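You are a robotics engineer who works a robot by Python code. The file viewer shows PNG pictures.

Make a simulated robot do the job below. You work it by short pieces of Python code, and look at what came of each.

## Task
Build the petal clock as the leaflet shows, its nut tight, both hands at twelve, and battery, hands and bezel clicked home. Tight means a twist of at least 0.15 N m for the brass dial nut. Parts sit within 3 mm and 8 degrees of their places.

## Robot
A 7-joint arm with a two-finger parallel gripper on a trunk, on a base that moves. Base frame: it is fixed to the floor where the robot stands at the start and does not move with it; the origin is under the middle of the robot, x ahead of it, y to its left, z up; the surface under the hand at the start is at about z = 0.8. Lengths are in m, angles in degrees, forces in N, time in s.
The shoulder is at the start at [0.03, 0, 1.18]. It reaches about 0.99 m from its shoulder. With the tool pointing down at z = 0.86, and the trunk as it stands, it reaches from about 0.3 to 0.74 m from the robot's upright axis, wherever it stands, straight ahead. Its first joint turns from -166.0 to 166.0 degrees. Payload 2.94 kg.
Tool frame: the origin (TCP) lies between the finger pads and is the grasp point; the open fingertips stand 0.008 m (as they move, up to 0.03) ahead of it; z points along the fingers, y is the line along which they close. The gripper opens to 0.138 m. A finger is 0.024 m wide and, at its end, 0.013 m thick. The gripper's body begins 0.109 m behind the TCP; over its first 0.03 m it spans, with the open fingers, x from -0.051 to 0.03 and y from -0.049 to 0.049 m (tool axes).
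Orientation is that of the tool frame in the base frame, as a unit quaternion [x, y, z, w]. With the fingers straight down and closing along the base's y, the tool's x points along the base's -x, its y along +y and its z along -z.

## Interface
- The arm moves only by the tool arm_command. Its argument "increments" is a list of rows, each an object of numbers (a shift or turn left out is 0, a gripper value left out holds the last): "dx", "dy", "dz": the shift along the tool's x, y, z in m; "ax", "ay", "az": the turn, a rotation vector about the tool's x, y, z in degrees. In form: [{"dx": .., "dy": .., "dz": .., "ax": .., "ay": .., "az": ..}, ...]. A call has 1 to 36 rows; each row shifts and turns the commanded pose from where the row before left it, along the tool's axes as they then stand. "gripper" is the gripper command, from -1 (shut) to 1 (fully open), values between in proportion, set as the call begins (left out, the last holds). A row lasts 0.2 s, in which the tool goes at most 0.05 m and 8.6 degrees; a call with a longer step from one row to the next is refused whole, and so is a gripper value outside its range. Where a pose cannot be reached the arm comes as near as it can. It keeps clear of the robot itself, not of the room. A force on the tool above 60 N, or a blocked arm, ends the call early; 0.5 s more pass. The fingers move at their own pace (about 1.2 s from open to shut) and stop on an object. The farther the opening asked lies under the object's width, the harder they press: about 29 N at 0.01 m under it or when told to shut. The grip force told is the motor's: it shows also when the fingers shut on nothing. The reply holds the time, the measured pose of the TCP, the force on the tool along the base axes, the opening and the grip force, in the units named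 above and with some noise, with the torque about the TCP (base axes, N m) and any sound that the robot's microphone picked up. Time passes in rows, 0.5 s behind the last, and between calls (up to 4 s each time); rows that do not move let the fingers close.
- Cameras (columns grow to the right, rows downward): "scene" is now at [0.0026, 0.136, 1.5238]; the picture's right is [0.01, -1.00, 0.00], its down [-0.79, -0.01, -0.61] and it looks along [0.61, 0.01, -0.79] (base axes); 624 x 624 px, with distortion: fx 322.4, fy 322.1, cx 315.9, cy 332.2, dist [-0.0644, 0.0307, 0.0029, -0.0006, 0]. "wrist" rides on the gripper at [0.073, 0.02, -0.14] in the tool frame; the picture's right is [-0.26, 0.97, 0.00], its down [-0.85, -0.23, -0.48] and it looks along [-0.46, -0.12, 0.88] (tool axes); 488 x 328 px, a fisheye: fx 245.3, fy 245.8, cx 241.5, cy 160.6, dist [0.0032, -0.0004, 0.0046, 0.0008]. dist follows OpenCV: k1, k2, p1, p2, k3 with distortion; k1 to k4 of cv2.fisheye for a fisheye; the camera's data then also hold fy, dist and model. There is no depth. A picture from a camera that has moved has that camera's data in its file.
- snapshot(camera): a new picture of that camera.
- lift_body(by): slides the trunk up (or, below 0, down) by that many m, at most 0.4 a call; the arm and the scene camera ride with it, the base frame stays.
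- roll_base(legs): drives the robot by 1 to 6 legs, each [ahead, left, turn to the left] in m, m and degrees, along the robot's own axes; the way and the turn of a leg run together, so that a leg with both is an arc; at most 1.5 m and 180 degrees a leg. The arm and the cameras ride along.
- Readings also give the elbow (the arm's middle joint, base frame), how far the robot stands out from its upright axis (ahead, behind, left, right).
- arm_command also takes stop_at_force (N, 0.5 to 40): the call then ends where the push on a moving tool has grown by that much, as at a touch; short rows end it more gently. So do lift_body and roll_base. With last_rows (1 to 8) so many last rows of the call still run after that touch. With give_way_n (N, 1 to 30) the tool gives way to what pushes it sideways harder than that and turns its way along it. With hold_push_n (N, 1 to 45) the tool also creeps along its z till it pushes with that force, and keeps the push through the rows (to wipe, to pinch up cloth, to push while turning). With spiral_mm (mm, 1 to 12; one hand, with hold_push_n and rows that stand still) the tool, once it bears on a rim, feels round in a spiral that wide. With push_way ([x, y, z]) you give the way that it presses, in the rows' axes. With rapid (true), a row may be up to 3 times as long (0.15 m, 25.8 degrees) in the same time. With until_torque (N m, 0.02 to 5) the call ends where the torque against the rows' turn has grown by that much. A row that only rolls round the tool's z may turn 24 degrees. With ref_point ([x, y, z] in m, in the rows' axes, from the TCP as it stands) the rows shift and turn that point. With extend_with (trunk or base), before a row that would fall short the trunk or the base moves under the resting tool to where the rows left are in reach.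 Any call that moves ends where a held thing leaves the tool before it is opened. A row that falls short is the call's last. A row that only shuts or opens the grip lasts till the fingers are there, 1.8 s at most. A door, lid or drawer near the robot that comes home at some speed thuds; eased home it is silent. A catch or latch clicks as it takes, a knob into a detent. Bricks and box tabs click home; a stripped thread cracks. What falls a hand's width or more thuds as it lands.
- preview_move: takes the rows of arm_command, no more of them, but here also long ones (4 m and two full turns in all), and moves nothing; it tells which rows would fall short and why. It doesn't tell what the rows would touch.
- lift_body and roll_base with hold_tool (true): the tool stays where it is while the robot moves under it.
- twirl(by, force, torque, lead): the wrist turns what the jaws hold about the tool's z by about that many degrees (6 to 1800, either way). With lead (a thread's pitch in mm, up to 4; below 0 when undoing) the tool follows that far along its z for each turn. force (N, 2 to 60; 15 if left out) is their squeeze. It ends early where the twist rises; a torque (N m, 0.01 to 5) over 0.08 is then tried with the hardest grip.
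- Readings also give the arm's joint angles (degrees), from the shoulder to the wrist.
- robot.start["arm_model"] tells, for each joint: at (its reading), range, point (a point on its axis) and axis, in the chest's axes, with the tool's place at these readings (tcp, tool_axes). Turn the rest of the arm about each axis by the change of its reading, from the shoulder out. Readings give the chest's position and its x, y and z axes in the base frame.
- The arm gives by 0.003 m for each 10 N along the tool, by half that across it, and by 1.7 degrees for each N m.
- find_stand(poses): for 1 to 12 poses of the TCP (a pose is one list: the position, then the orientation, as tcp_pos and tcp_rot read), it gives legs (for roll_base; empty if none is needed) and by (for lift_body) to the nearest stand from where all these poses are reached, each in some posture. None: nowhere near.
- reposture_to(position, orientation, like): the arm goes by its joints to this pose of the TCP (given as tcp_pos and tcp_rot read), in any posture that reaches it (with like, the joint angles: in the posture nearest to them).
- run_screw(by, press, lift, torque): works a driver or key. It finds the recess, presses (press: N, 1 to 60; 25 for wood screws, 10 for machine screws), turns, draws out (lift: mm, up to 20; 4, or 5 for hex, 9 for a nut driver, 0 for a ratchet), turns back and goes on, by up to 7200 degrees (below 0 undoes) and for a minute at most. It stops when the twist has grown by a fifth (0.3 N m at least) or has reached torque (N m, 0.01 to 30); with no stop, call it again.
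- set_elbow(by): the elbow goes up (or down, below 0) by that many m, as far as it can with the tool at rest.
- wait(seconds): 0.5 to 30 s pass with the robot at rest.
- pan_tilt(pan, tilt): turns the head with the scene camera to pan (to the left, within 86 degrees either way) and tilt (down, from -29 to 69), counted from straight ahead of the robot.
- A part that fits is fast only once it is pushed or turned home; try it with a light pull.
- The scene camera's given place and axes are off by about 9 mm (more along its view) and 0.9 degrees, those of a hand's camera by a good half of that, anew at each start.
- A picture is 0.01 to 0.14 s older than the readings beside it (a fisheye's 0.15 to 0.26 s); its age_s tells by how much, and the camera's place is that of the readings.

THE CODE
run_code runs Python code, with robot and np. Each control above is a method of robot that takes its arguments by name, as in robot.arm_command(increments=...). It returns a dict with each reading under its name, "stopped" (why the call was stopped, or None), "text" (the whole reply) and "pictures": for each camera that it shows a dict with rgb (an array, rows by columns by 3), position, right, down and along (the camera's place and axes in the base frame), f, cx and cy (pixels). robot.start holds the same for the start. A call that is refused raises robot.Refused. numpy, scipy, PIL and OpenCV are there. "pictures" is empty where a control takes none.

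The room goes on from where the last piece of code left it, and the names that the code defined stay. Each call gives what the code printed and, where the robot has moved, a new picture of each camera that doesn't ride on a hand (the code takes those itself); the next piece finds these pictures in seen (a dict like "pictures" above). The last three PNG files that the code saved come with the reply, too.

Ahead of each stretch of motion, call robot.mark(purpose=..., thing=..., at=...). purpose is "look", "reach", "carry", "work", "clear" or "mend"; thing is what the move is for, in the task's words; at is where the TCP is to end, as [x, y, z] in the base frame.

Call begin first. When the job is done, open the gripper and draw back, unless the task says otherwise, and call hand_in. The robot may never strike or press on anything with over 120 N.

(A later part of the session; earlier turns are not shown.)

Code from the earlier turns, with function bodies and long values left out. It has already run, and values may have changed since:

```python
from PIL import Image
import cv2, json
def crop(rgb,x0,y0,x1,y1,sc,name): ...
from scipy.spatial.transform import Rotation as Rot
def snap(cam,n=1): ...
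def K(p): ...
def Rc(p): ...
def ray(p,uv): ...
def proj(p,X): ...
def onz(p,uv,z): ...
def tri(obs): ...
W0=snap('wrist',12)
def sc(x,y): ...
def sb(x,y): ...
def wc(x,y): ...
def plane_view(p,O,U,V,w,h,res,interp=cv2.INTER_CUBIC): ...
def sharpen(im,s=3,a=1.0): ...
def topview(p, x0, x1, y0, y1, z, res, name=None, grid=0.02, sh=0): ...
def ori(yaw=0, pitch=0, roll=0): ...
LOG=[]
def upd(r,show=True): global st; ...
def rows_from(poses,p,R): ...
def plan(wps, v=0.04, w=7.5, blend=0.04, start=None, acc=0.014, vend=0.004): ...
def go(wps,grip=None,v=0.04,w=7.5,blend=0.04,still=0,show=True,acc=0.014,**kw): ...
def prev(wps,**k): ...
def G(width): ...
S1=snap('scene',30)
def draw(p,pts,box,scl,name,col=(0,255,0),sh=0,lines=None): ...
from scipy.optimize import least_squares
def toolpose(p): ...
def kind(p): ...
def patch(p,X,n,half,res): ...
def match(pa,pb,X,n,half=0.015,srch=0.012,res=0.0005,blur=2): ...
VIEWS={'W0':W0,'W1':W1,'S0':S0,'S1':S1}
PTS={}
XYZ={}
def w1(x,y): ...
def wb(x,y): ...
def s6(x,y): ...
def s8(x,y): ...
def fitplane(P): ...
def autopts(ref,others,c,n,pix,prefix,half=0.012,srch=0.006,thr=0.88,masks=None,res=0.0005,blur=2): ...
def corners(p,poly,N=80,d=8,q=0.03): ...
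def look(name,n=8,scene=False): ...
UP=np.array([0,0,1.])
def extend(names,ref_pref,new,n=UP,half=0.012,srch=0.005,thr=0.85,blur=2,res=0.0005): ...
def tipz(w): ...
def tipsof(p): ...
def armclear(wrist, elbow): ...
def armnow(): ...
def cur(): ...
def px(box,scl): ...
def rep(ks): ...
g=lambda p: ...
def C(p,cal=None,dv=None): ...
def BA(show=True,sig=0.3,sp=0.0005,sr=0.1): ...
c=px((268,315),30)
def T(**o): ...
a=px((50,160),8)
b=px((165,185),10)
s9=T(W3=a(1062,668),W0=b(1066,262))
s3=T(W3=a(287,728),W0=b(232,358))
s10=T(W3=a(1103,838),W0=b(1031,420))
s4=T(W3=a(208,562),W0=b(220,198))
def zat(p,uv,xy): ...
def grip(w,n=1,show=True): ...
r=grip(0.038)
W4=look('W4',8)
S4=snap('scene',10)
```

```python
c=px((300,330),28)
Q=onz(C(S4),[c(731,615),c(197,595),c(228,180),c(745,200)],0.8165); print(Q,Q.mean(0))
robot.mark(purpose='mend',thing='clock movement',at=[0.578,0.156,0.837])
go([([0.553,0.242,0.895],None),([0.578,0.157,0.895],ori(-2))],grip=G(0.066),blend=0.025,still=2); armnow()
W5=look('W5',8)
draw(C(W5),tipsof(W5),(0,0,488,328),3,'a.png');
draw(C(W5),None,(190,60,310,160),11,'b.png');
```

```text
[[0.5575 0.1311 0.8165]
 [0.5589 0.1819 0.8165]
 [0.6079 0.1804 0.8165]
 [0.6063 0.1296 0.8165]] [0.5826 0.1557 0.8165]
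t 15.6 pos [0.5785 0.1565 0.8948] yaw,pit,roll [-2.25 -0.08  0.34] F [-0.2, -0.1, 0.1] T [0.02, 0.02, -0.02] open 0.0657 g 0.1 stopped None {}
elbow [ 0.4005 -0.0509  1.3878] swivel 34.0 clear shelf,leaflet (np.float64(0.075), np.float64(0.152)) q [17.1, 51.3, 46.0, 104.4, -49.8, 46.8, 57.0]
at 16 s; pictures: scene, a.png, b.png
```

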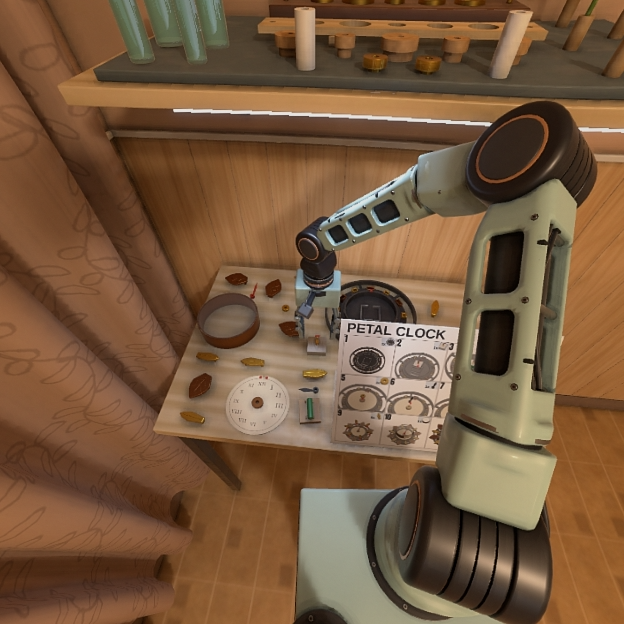

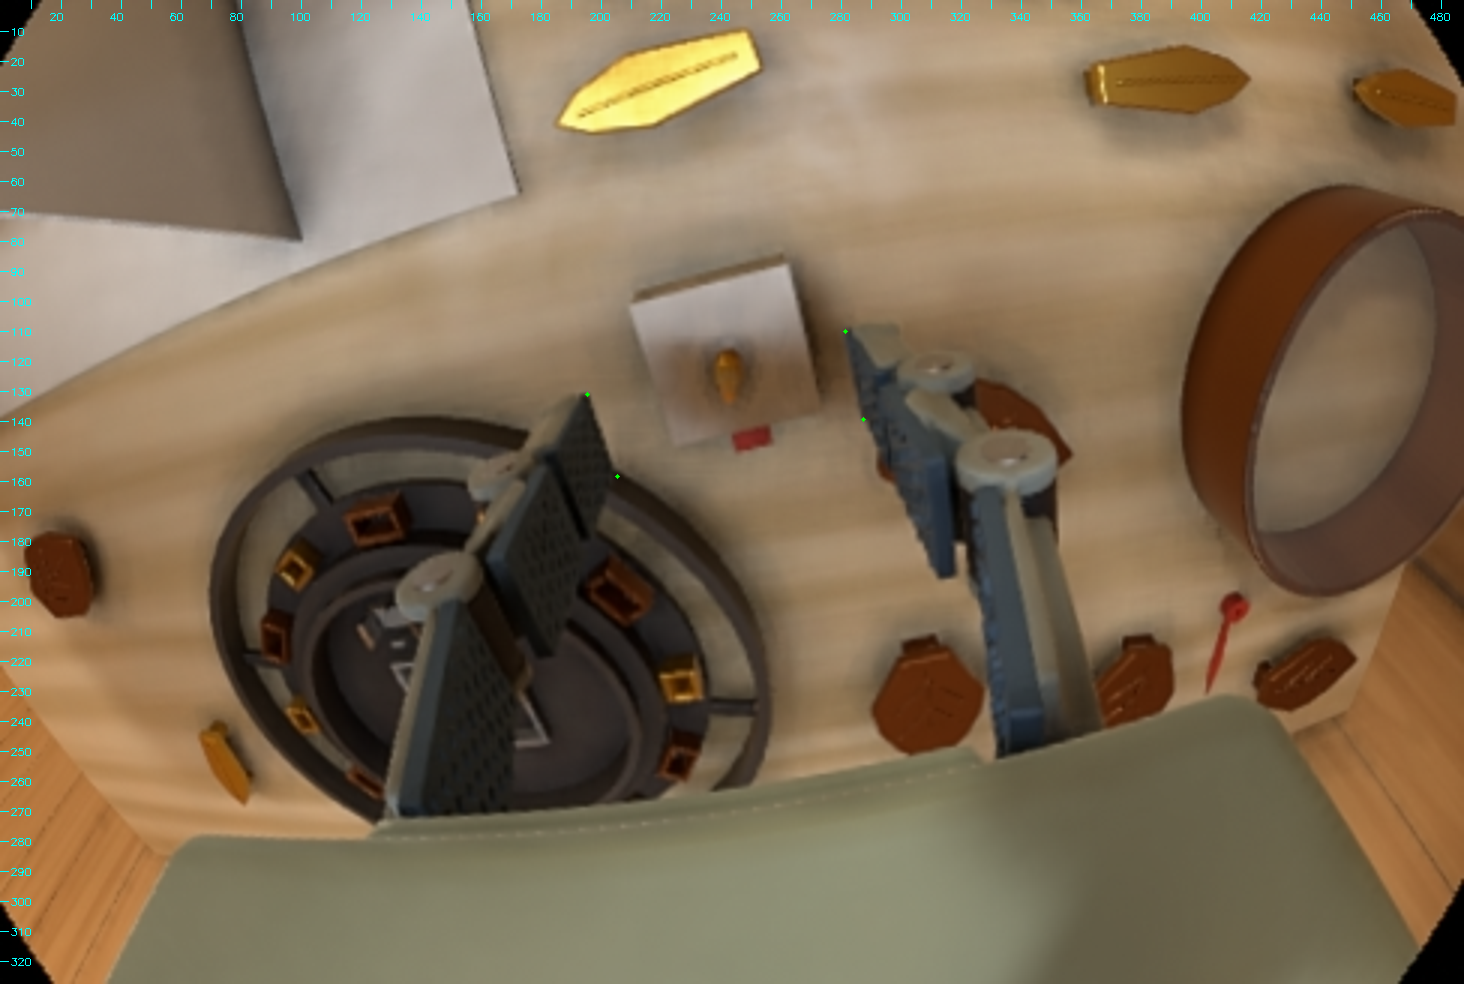

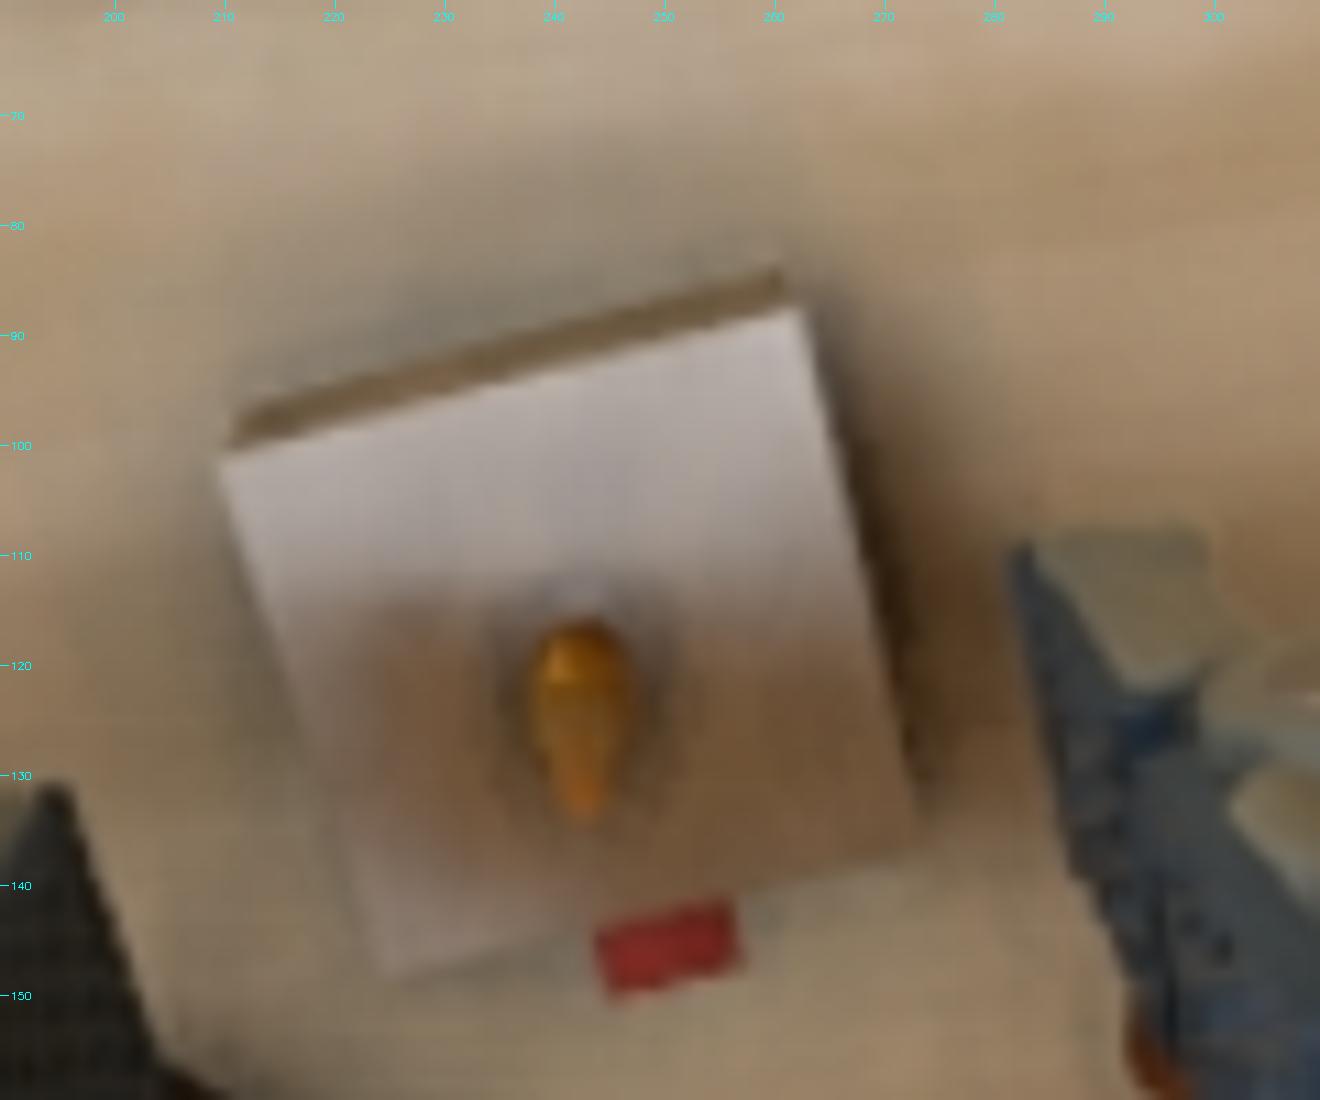

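```python
b=px((190,60),11)
def sq(Q):
    d=(Q[2]+Q[3]-Q[0]-Q[1]); e=Q[1]+Q[2]-Q[0]-Q[3]; y=(np.degrees(np.arctan2(d[1],d[0]))+np.degrees(np.arctan2(-e[0],e[1])))/2
    print(Q.mean(0),np.linalg.norm(d)/2,np.linalg.norm(e)/2,y); return Q.mean(0),y
mc,my=sq(onz(C(W5),[b(217,461),b(803,305),b(924,842),b(386,979)],0.8165))
go([([mc[0],mc[1],0.87],ori(my)),([mc[0],mc[1],0.837],None)],v=0.025,still=1)
W6=look('W6',6)
def box(c,yaw,hx,hy,z=None):
    R=Rot.from_euler('z',yaw,degrees=True); c=np.array(c,float)
    if z is not None: c=np.r_[c[:2],z]
    return [c+R.apply([sx*hx,sy*hy,0]) for sx,sy in [(-1,-1),(-1,1),(1,1),(1,-1),(-1,-1)]]
draw(C(W6),tipsof(W6),(170,80,320,200),8,'a.png',lines=[box(mc,my,0.025,0.025)]);
```

```text
[0.5834 0.1561 0.8165] 0.050072766959680444 0.05057301479372069 -1.7247865992029667
t 17.1 pos [0.5841 0.154  0.8372] yaw,pit,roll [-1.71  0.08 -0.14] F [-0.8, -0.4, -0.4] T [-0.03, -0.03, -0.01] open 0.0657 g 0.0 stopped None {}
at 17 s; pictures: scene, a.png
```

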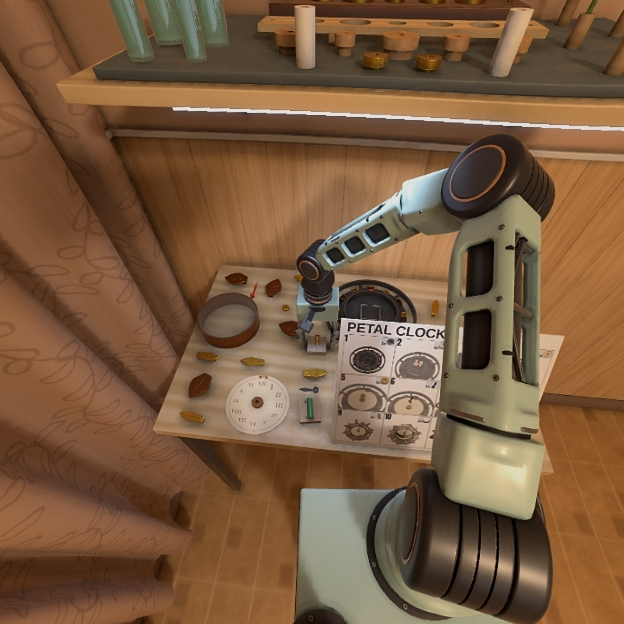

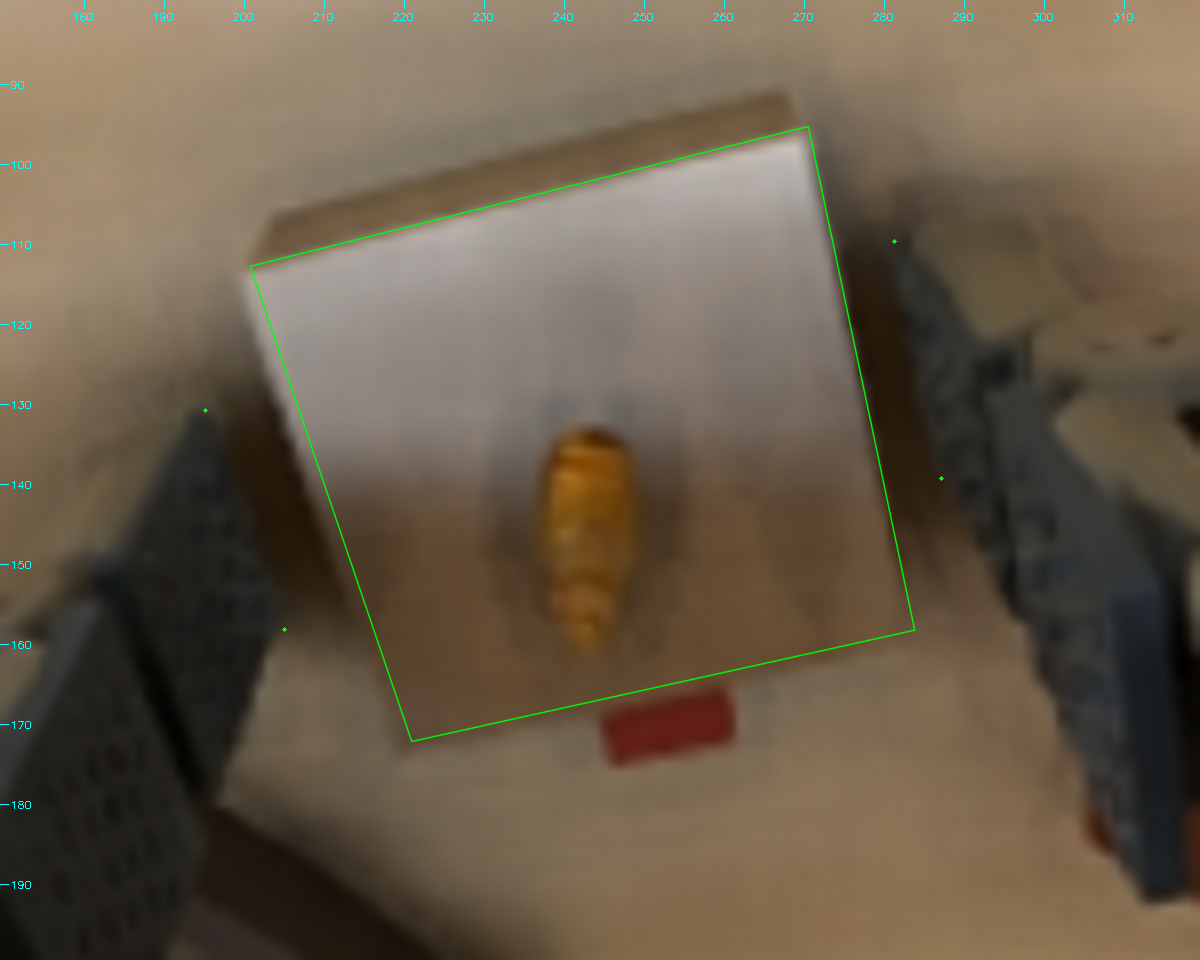

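```python
grip(0.038)
robot.mark(purpose='carry',thing='clock movement',at=[0.70,0.0,0.843])
go([([0.586,0.15,0.885],None),([0.625,0.012,0.885],ori(-5.75))],blend=0.03,still=2); armnow()
W7=look('W7',12)
draw(C(W7),tipsof(W7),(0,0,488,328),3,'a.png');
draw(C(W7),None,(170,80,330,270),7,'b.png',sh=0.5);
```

```text
t 17.8 pos [0.5841 0.154  0.8374] yaw,pit,roll [-1.71  0.09 -0.12] F [0.0, -0.4, -0.2] T [0.01, 0.0, 0.0] open 0.0501 g 29.0 stopped None {}
t 19.9 pos [0.6237 0.013  0.8832] yaw,pit,roll [-5.51 -0.14 -0.31] F [1.0, 0.2, -0.1] T [-0.02, 0.01, 0.02] open 0.0501 g 28.7 stopped None {}
elbow [ 0.3871 -0.1297  1.3686] swivel 35.0 clear shelf,leaflet (np.float64(0.082), np.float64(0.175)) q [31.7, 54.6, 45.3, 98.7, -50.2, 49.4, 42.3]
at 20 s; pictures: scene, a.png, b.png
```

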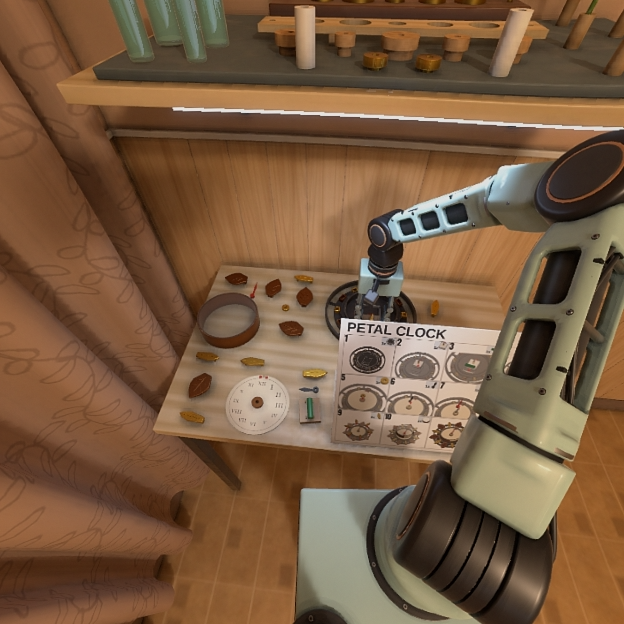

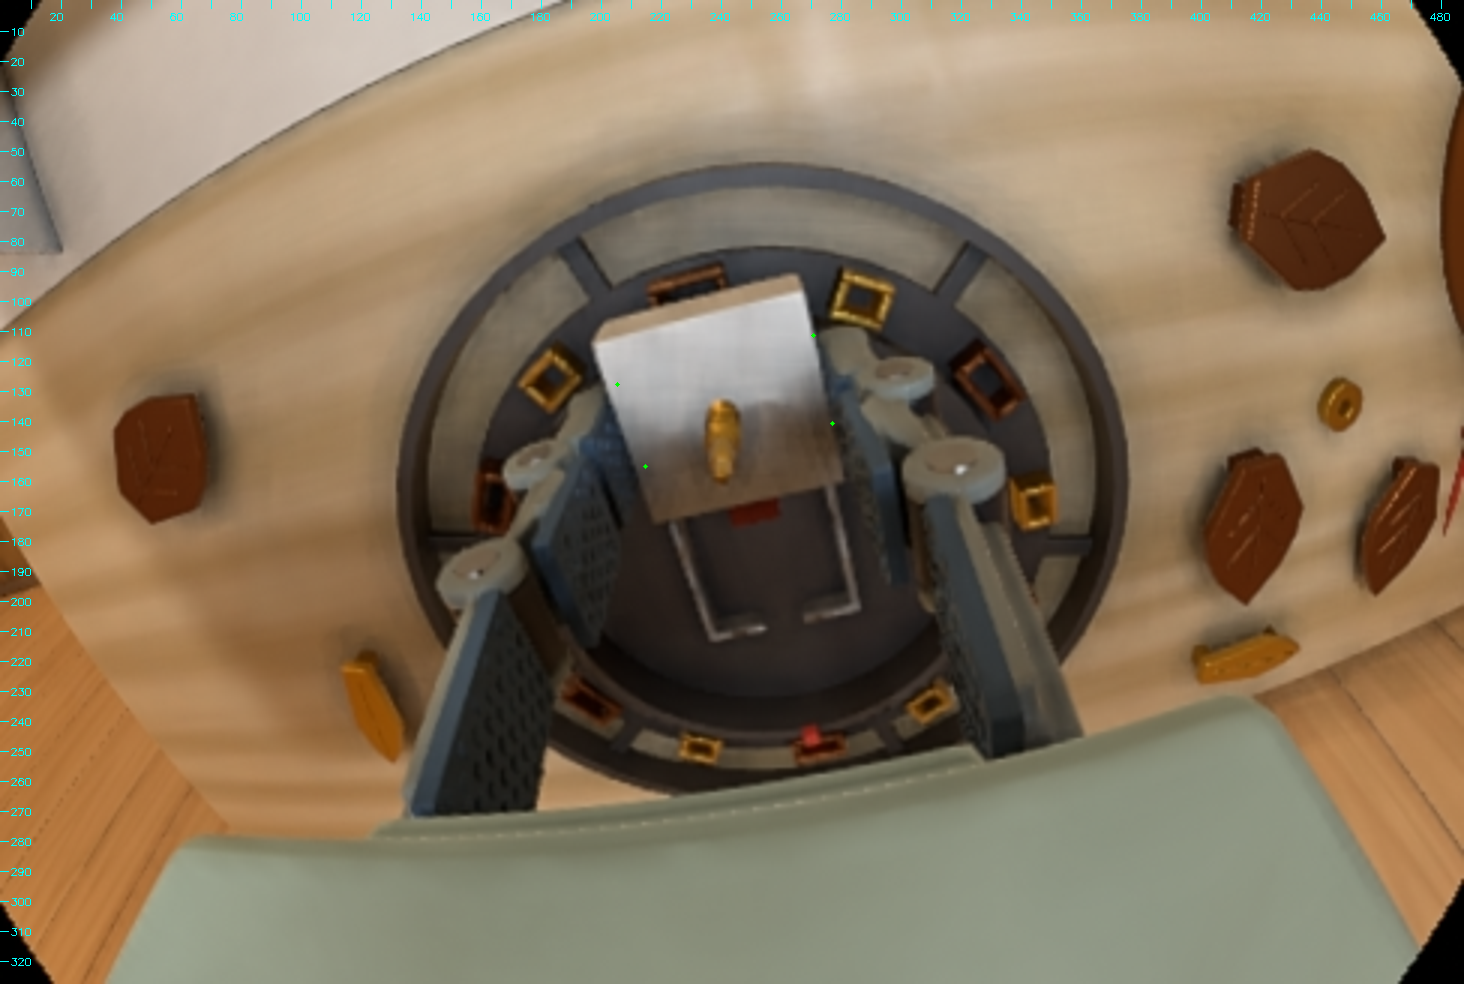

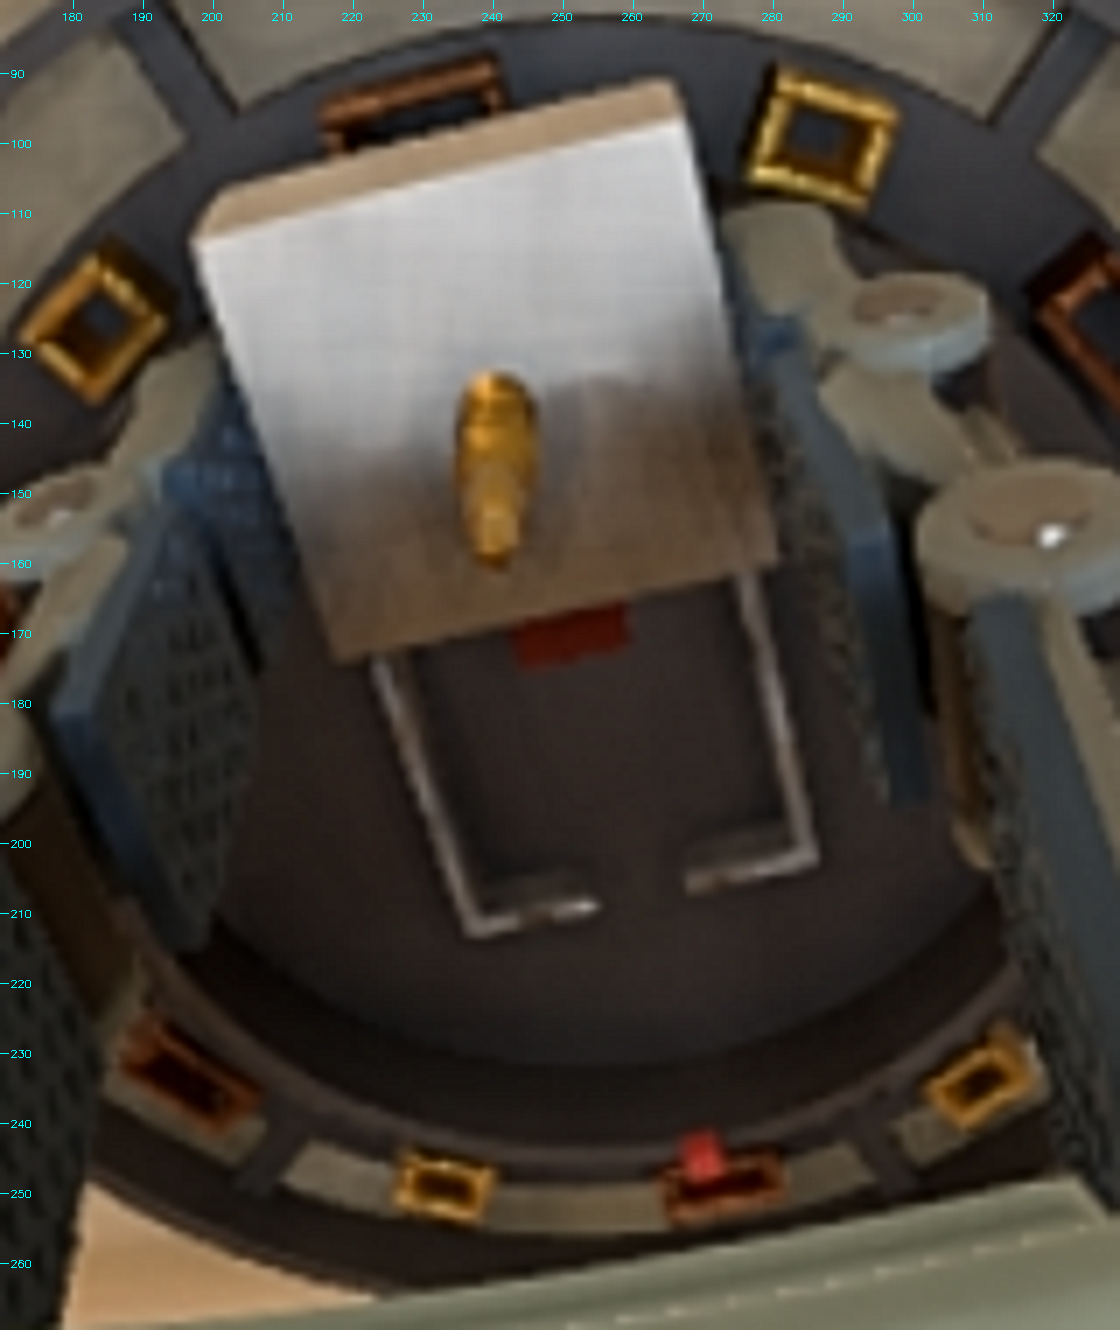

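```python
a=px((0,0),3); b=px((170,80),7)
def ad(k,**o): PTS.setdefault(k,{}).update({v:np.array(uv,float) for v,uv in o.items()})
e=px((50,160),8); f=px((165,185),10)
ad('s5',W7=b(95,328),W5=a(295,568),W3=e(229,410),W4=a(179,743))
ad('s7',W7=b(822,139),W4=a(328,729))
ad('s8',W7=a(986,383),W5=a(617,595))
ad('s9',W7=a(1035,505),W5=a(681,684),W3=e(1062,668),W0=f(1066,262))
ad('s10',W5=a(680,762),W3=e(1103,838),W0=f(1031,420))
ad('s11',W7=b(981,1083),W0=f(902,545))
ad('s1',W7=b(445,1187),W0=f(511,583))
ad('s2',W7=b(190,1079),W0=f(340,497))
ad('s3',W5=a(300,717),W3=e(287,728),W0=f(232,358))
ad('s4',W5=a(274,638),W3=e(208,562),W0=f(220,198))
ad('s6',W5=a(373,525),W3=e(369,323),W4=a(227,716))
ad('pk_fr',W7=b(474,930),W0=f(548,406))
ad('pk_fl',W7=b(810,856),W0=f(778,382),W5=a(547,741))
ad('pk_nr',W3=e(462,621),W0=f(494,233),W5=a(393,667))
ad('key',W7=b(703,1160),W0=f(695,582))
for k,X,h in [('hh',XYZ['hh'],0.012),('nutc',XYZ['nutc'],0.016),('Pb1',XYZ['Pb1'],0.035),('notch',XYZ['notch'],0.012),('corner',XYZ['corner'],0.012),('Pb2',XYZ['Pb2'],0.035)]:
    ref='W3' if 'W3' in PTS[k] else 'W2'
    for o in ['W4','W5','W7']:
        pr=C(VIEWS[ref]); d=ray(pr,PTS[k][ref])[0]; X_=pr['position']+d*((X-pr['position'])@d)
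        m,s=match(pr,C(VIEWS[o]),X_,UP,h,0.005,0.0005,3)
        if s>0.9: PTS[k][o]=m
BA(sig=0.3)
rep([k for k in PTS if k[0]=='s' or k[:2]=='pk']+['key','hh','nutc','Pb1','notch','corner','Pb2'])
ks=[k for k in range(1,13) if 's%d'%k in XYZ]
def res(x): return np.concatenate([XYZ['s%d'%k][:2]-x[:2]-x[3]*np.array([np.cos(np.radians(x[2]-30*k)),np.sin(np.radians(x[2]-30*k))]) for k in ks])
r=least_squares(res,[0.7,0,-5.7,0.097]); print(r.x,np.round(r.fun*1000,1))
```

```text
wrist [-0.18  6.86 -0.17  0.12  0.1  -0.86] sd [0.52 0.64 0.97 0.18 0.12 0.13]
scene [-4.84 -8.24 -6.77 -0.97 -0.07 -0.26] sd [1.54 1.93 1.46 0.16 0.12 0.14]
W0 129 rms 0.12 max 0.94 [-0.23  0.13 -0.02  0.03 -0.06  0.04]
W1 90 rms 0.08 max 0.59 [ 0.26  0.06 -0.1   0.01  0.12 -0.01]
S0 112 rms 0.07 max 0.43 [ 0.08 -0.02  0.15  0.01  0.   -0.01]
SW2 94 rms 0.09 max 0.4 [-0.08  0.08 -0.06 -0.01 -0.01  0.01]
W2 22 rms 0.16 max 0.6 [-0.4  -0.29  1.   -0.09  0.   -0.01]
W3 18 rms 0.12 max 0.28 [ 0.52 -0.1  -0.04  0.05 -0.11 -0.  ]
S1 12 rms 0.12 max 0.41 [ 0.02 -0.01 -0.04 -0.01  0.02  0.01]
W4 7 rms 0.34 max 1.08 [ 0.45  0.51 -0.24 -0.04 -0.04 -0.04]
W7 12 rms 0.19 max 0.79 [-0.3   0.1   0.47  0.07  0.04 -0.01]
W5 10 rms 0.27 max 0.83 [-0.18 -0.42 -1.18 -0.03  0.14  0.07]
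[ 0. -0.] [-0.3 -0.1] [-0.1 -0.3] [ 0.5 -0. ] [-0.2  0.3] [-0.2 -0.1] [0.1 1. ] [0.5 0.2] 
s5 [ 0.6123 -0.0418  0.8148] {'W7': [-0.1, 0.0], 'W5': [0.3, -0.1], 'W3': [0.1, -0.0], 'W4': [-0.3, 0.1]}
s7 [0.6205 0.0567 0.8139] {'W7': [-0.1, -0.2], 'W4': [0.2, 0.2]}
s8 [0.6598 0.0882 0.8133] {'W7': [0.1, 0.3], 'W5': [-0.2, -0.4]}
s9 [0.7095 0.0971 0.8151] {'W7': [0.1, -0.0], 'W5': [-0.3, -0.0], 'W3': [0.3, 0.0], 'W0': [-0.0, -0.1]}
s10 [0.7566 0.0807 0.8152] {'W5': [-0.2, -0.1], 'W3': [0.1, -0.0], 'W0': [0.2, 0.2]}
s11 [0.7871 0.0421 0.8186] {'W7': [-0.0, -0.1], 'W0': [0.0, 0.1]}
s1 [ 0.7612 -0.0479  0.8349] {'W7': [-0.1, -0.1], 'W0': [0.3, 0.1]}
s2 [ 0.7379 -0.0863  0.8197] {'W7': [0.0, -0.0], 'W0': [-0.0, 0.0]}
s3 [ 0.6889 -0.0956  0.8186] {'W5': [0.3, 0.3], 'W3': [-0.3, -0.1], 'W0': [-0.1, -0.3]}
s4 [ 0.6444 -0.0811  0.8149] {'W5': [-0.0, 0.8], 'W3': [-0.0, -0.1], 'W0': [0.0, -0.9]}
s6 [0.6049 0.005  0.8125] {'W5': [-0.1, -0.1], 'W3': [0.2, 0.0], 'W4': [-0.0, 0.0]}
pk_fr [ 0.7382 -0.0348  0.7985] {'W7': [0.0, 0.0], 'W0': [-0.0, -0.0]}
pk_fl [0.7303 0.0252 0.8135] {'W7': [-0.0, -0.0], 'W0': [0.0, 0.1], 'W5': [0.0, -0.0]}
pk_nr [ 0.6721 -0.0255  0.8136] {'W3': [-0.2, -0.1], 'W0': [-0.0, 0.3], 'W5': [0.2, -0.0]}
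key [ 0.7731 -0.0062  0.8317] {'W7': [-0.0, 0.0], 'W0': [0.0, -0.1]}
hh [0.4553 0.1591 0.8005] {'W3': [-0.1, -0.0], 'W2': [-0.6, 0.3], 'W0': [0.2, 0.2], 'S1': [0.1, -0.1], 'SW2': [0.0, 0.0], 'W4': [0.2, -0.2]}
nutc [0.7282 0.2517 0.8005] {'W3': [0.0, 0.2], 'W2': [0.1, 0.1], 'W0': [-0.0, -0.1], 'S1': [0.0, 0.0], 'SW2': [-0.1, -0.0], 'W7': [-0.1, -0.2]}
Pb1 [0.6439 0.2291 0.806 ] {'W3': [0.2, 0.1], 'W2': [-0.1, 0.2], 'W0': [-0.4, 0.0], 'S1': [0.0, 0.1], 'SW2': [0.1, -0.0], 'W4': [-0.1, -1.1], 'W7': [0.8, 0.1]}
notch [0.4898 0.2913 0.8015] {'W3': [-0.1, -0.1], 'W2': [-0.0, -0.4], 'W0': [0.1, -0.2], 'S1': [0.1, -0.1], 'SW2': [-0.1, 0.0], 'W4': [0.1, 0.3]}
corner [0.5127 0.1083 0.7998] {'W3': [0.1, -0.0], 'W2': [0.0, -0.1], 'W4': [-0.0, 0.0], 'W5': [-0.1, -0.0]}
Pb2 [0.7669 0.1958 0.8089] {'W2': [0.0, -0.0], 'W0': [-0.0, -0.0], 'S1': [0.0, -0.0]}
[ 0.698   0.0007 -5.2613  0.0949] [-14.2   6.2   0.2  -0.9  -0.4  -1.8   1.2  -4.4   0.5  -2.8   1.4  -4.5
   0.1   1.1   1.6   1.3   2.8   1.8   3.9   2.4   2.9   1.6]
at 20 s; pictures: none, as the robot has not moved
```

```python
def polar(F,ang,r,z): a=np.radians(F[2]+ang); return np.array([F[0]+r*np.cos(a),F[1]+r*np.sin(a),z])
def fpt(F,x,y,z): return np.r_[np.array(F[:2])+Rot.from_euler('z',F[2],degrees=True).apply([x,y,0])[:2],z]
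def res(x):
    o=[]
    for k in ks:
        for v,uv in PTS['s%d'%k].items(): o.append(proj(C(VIEWS[v]),polar(x,-30*k,x[3],x[4]))[0]-uv)
    for k,sx,sy in [('pk_fr',1,-1),('pk_fl',1,1),('pk_nr',-1,-1)]:
        for v,uv in PTS[k].items(): o.append(proj(C(VIEWS[v]),fpt(x,sx*x[5],sy*x[5],x[6]))[0]-uv)
    return np.concatenate(o)
r=least_squares(res,[0.7,0,-5.7,0.097,0.815,0.028,0.812],loss='soft_l1',f_scale=0.4); print(r.x,np.sqrt((r.fun**2).mean())); FR=r.x.copy()
def circ(c,r,z=None,n=72):
    t=np.linspace(0,2*np.pi,n+1); return np.c_[c[0]+r*np.cos(t),c[1]+r*np.sin(t),np.full(n+1,c[2] if z is None else z)]
def tv(p,c,h,z,res,name=None,lines=None,sh=0,gain=1.0,hy=None,gamma=1.0):
    hy=hy or h
    x0,x1,y0,y1=c[0]-h,c[0]+h,c[1]-hy,c[1]+hy
    q=dict(C(p)); q['rgbf']=np.clip(255*(p['rgbf']*gain/255)**gamma,0,255)
    im=topview(q,x0,x1,y0,y1,z,res,None,0.01 if h<0.08 else 0.02,sh)
    for L in lines or []:
        L=np.array(L,float); o=q['position']; L=o+(L-o)*((z-o[2])/(L[:,2]-o[2]))[:,None]
        pts=(np.c_[(y1-L[:,1])/res,(x1-L[:,0])/res]*16).round().astype(np.int32); cv2.polylines(im,[pts],False,(0,255,0),1,cv2.LINE_AA,4)
    if name: Image.fromarray(im).save(name)
    return im
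L=[box(np.r_[FR[:2],FR[6]],FR[2],0.025,0.025)]+[box(polar(FR,-30*k,FR[3],FR[4]),FR[2]-30*k,0.004,0.008 if k%2==0 else 0.004) for k in range(12)]
tv(W7,FR,0.145,0.814,0.00022,'a.png',L,sh=4,gamma=0.7);
# movement in the hand
def inhand(p,uvs,zt):
    t,R=toolpose(p); q=C(p,None,np.zeros(6)); d=R.inv().apply(ray(q,uvs)); o=R.inv().apply(q['position']-t); return o+d*((zt-o[2])/d[:,2])[:,None]
for zt in (0.020,0.021):
    Q=inhand(W7,[b(193,243),b(683,116),b(778,563),b(338,662)],zt); print(Q,Q.mean(0),[np.linalg.norm(Q[i]-Q[i-1]) for i in range(4)])
```

```text
[ 0.7009 -0.0002 -4.9386  0.0982  0.815   0.0274  0.8136] 0.4250219180105348
[[ 0.0257 -0.0256  0.02  ]
 [ 0.026   0.0247  0.02  ]
 [-0.0246  0.0245  0.02  ]
 [-0.0248 -0.0255  0.02  ]] [ 0.0006 -0.0005  0.02  ] [np.float64(0.05045069450330487), np.float64(0.05020605125873831), np.float64(0.05056596403222229), np.float64(0.050016322139968844)]
[[ 0.0254 -0.0258  0.021 ]
 [ 0.0257  0.0247  0.021 ]
 [-0.0251  0.0245  0.021 ]
 [-0.0253 -0.0258  0.021 ]] [ 0.0002 -0.0006  0.021 ] [np.float64(0.05075941915255049), np.float64(0.05051327885426418), np.float64(0.050875394054213194), np.float64(0.05032238871965102)]
at 20 s; pictures: a.png
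```

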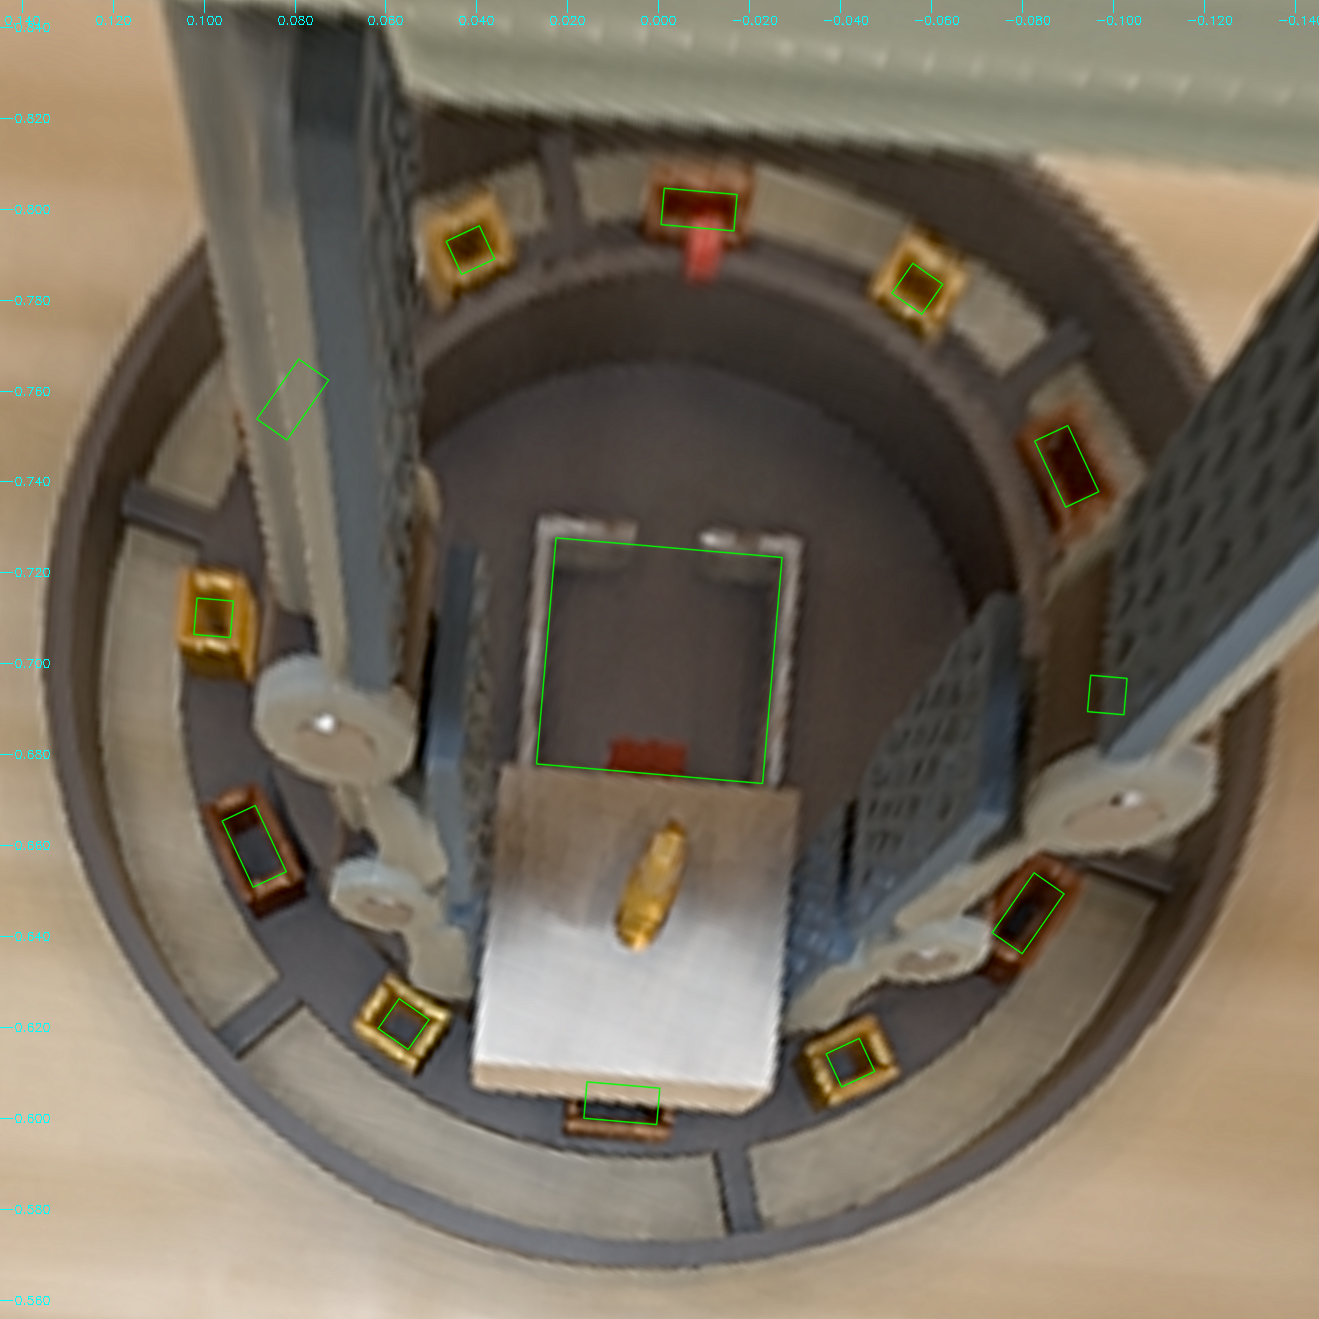

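```python
tgt=np.array([0.7015,0.0003]); Y=ori(FR[2])
go([([0.70,0.001,0.885],Y),([*tgt,0.862],None)],blend=0.02,still=1)
go([([*tgt,0.854],Y)],v=0.004,acc=0.01,still=1)
W8=look('W8',8)
draw(C(W8),None,(170,80,330,230),8,'a.png',sh=0.5,lines=[box(np.r_[FR[:2],FR[6]],FR[2],0.0274,0.0274)]);
```

```text
t 21.6 pos [0.7024 0.0001 0.8633] yaw,pit,roll [-5.05  0.15  0.13] F [-1.1, 0.2, -0.1] T [-0.02, -0.02, 0.01] open 0.0501 g 28.8 stopped None {}
t 22.4 pos [0.7015 0.0012 0.8548] yaw,pit,roll [-5.07  0.13  0.15] F [0.2, 0.2, -1.3] T [0.01, 0.0, 0.0] open 0.0501 g 28.6 stopped None {}
at 22 s; pictures: scene, a.png
```

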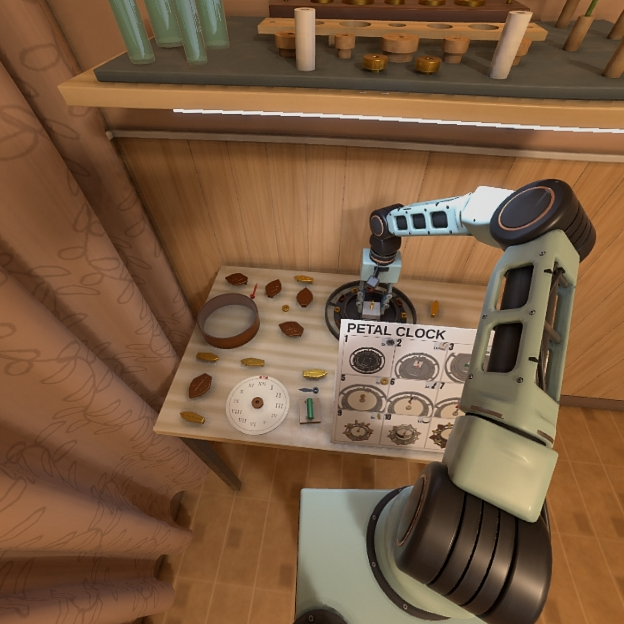

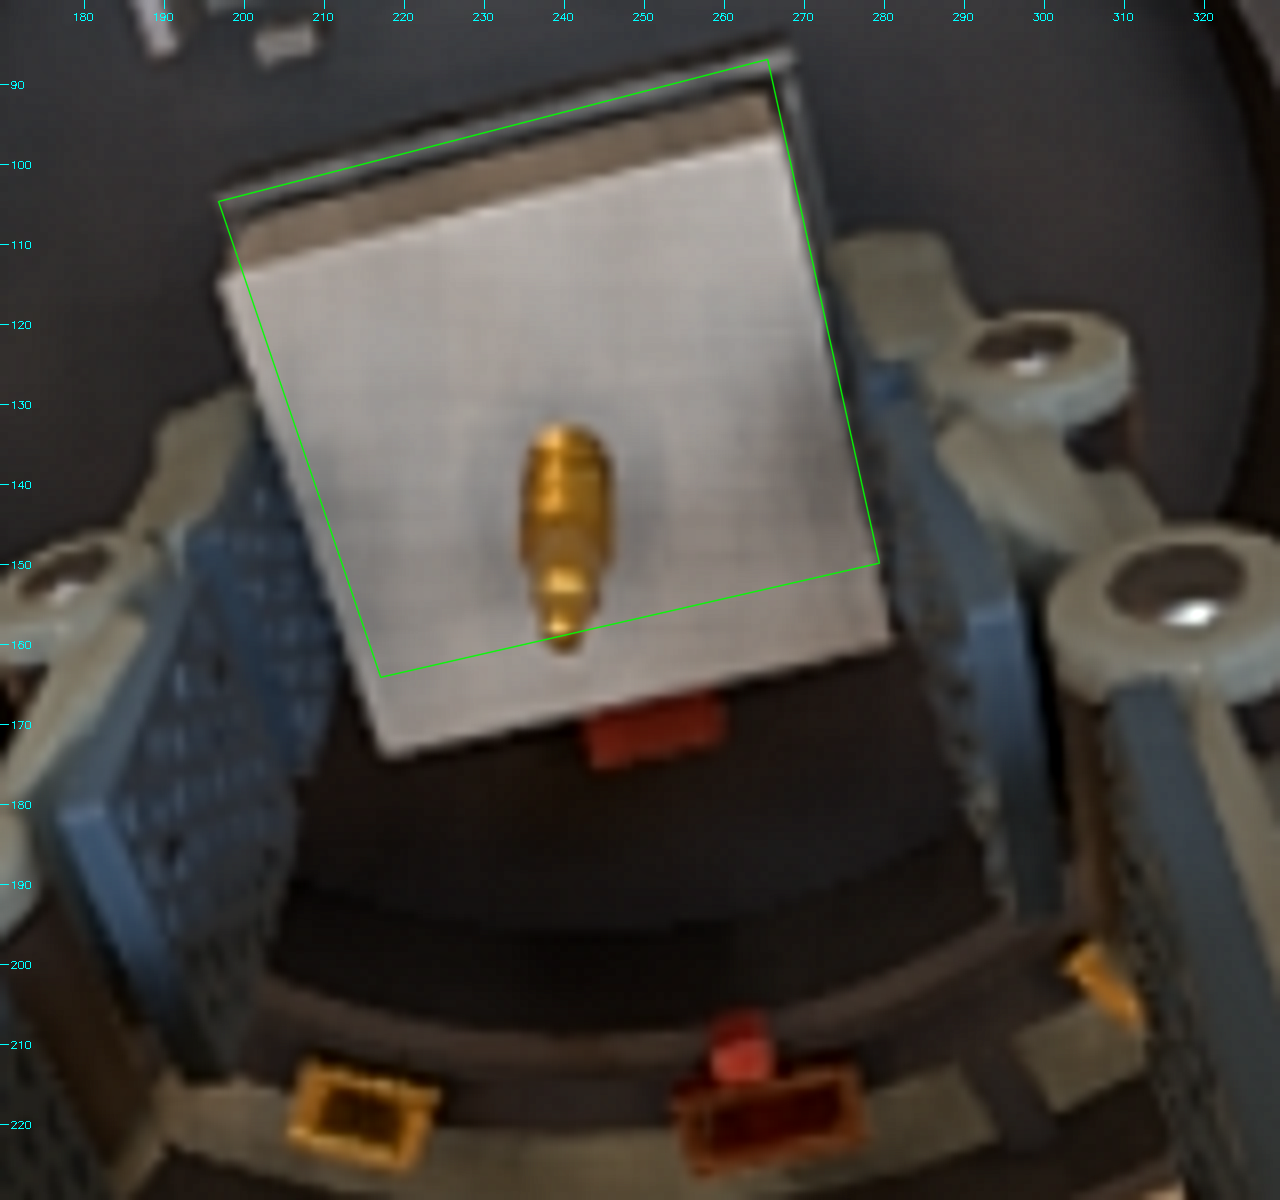

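```python
def down(d,f=4,step=0.002,dxy=(0,0),**kw):
    p,R=cur(); n=int(np.ceil(abs(d)/step)); v=R.inv().apply(np.array([dxy[0],dxy[1],-d]))/n
    return upd(robot.arm_command(increments=[dict(dx=float(v[0]),dy=float(v[1]),dz=float(v[2]))]*n,stop_at_force=f,**kw))
r=down(0.016,4,dxy=(-0.0005,0)); print(r['text'])
W9=look('W9',8)
draw(C(W9),None,(170,80,330,230),8,'a.png',sh=0.5);
tv(W8,[0.652,0.004],0.035,0.82,0.0001,'b.png',hy=0.06,sh=8,gamma=0.7);
```

```text
t 24.1 pos [0.7009 0.0002 0.8462] yaw,pit,roll [-5.22  0.34  0.01] F [2.4, -1.1, 1.0] T [-0.02, -0.07, -0.03] open 0.0501 g 28.6 stopped stopped in row 6: the force on the tool changed by as much as was asked; the commanded pose now lies on the row's line, as far along as the tool got {}
t: 24.1
tcp_pos: [0.7025, -0.0008, 0.8466]
tcp_rot: [0.045, 0.999, 0.0, 0.003]
ft_force: [2.4, -1.1, 1.0]
torque: [-0.02, -0.07, -0.03]
opening: 0.0501
gripper_force: 28.6
joint angles: [26.6, 66.6, 43.6, 78.6, -50.7, 54.7, 34.3]
elbow: [0.4229, -0.1192, 1.3028]
joints allow a turn about the tool's z of: [200.0, -210.0]
trunk travel left (down, up): [-0.401, 0.052]
robot x, y, heading: [0.08, 0.0131, -0.2]
stands out: [0.673, 0.283, 0.283, 0.283]
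chest position: [0.0815, 0.0095, 1.1819]
chest axes: [[1.0, 0.0, -0.0002], [0.0, 1.0, 0.0], [0.0002, 0.0, 1.0]]
head pan, tilt: [0.7, 52.3]
stopped in row 6: the force on the tool changed by as much as was asked; the commanded pose now lies on the row's line, as far along as the tool got
at 24 s; pictures: scene, a.png, b.png
```

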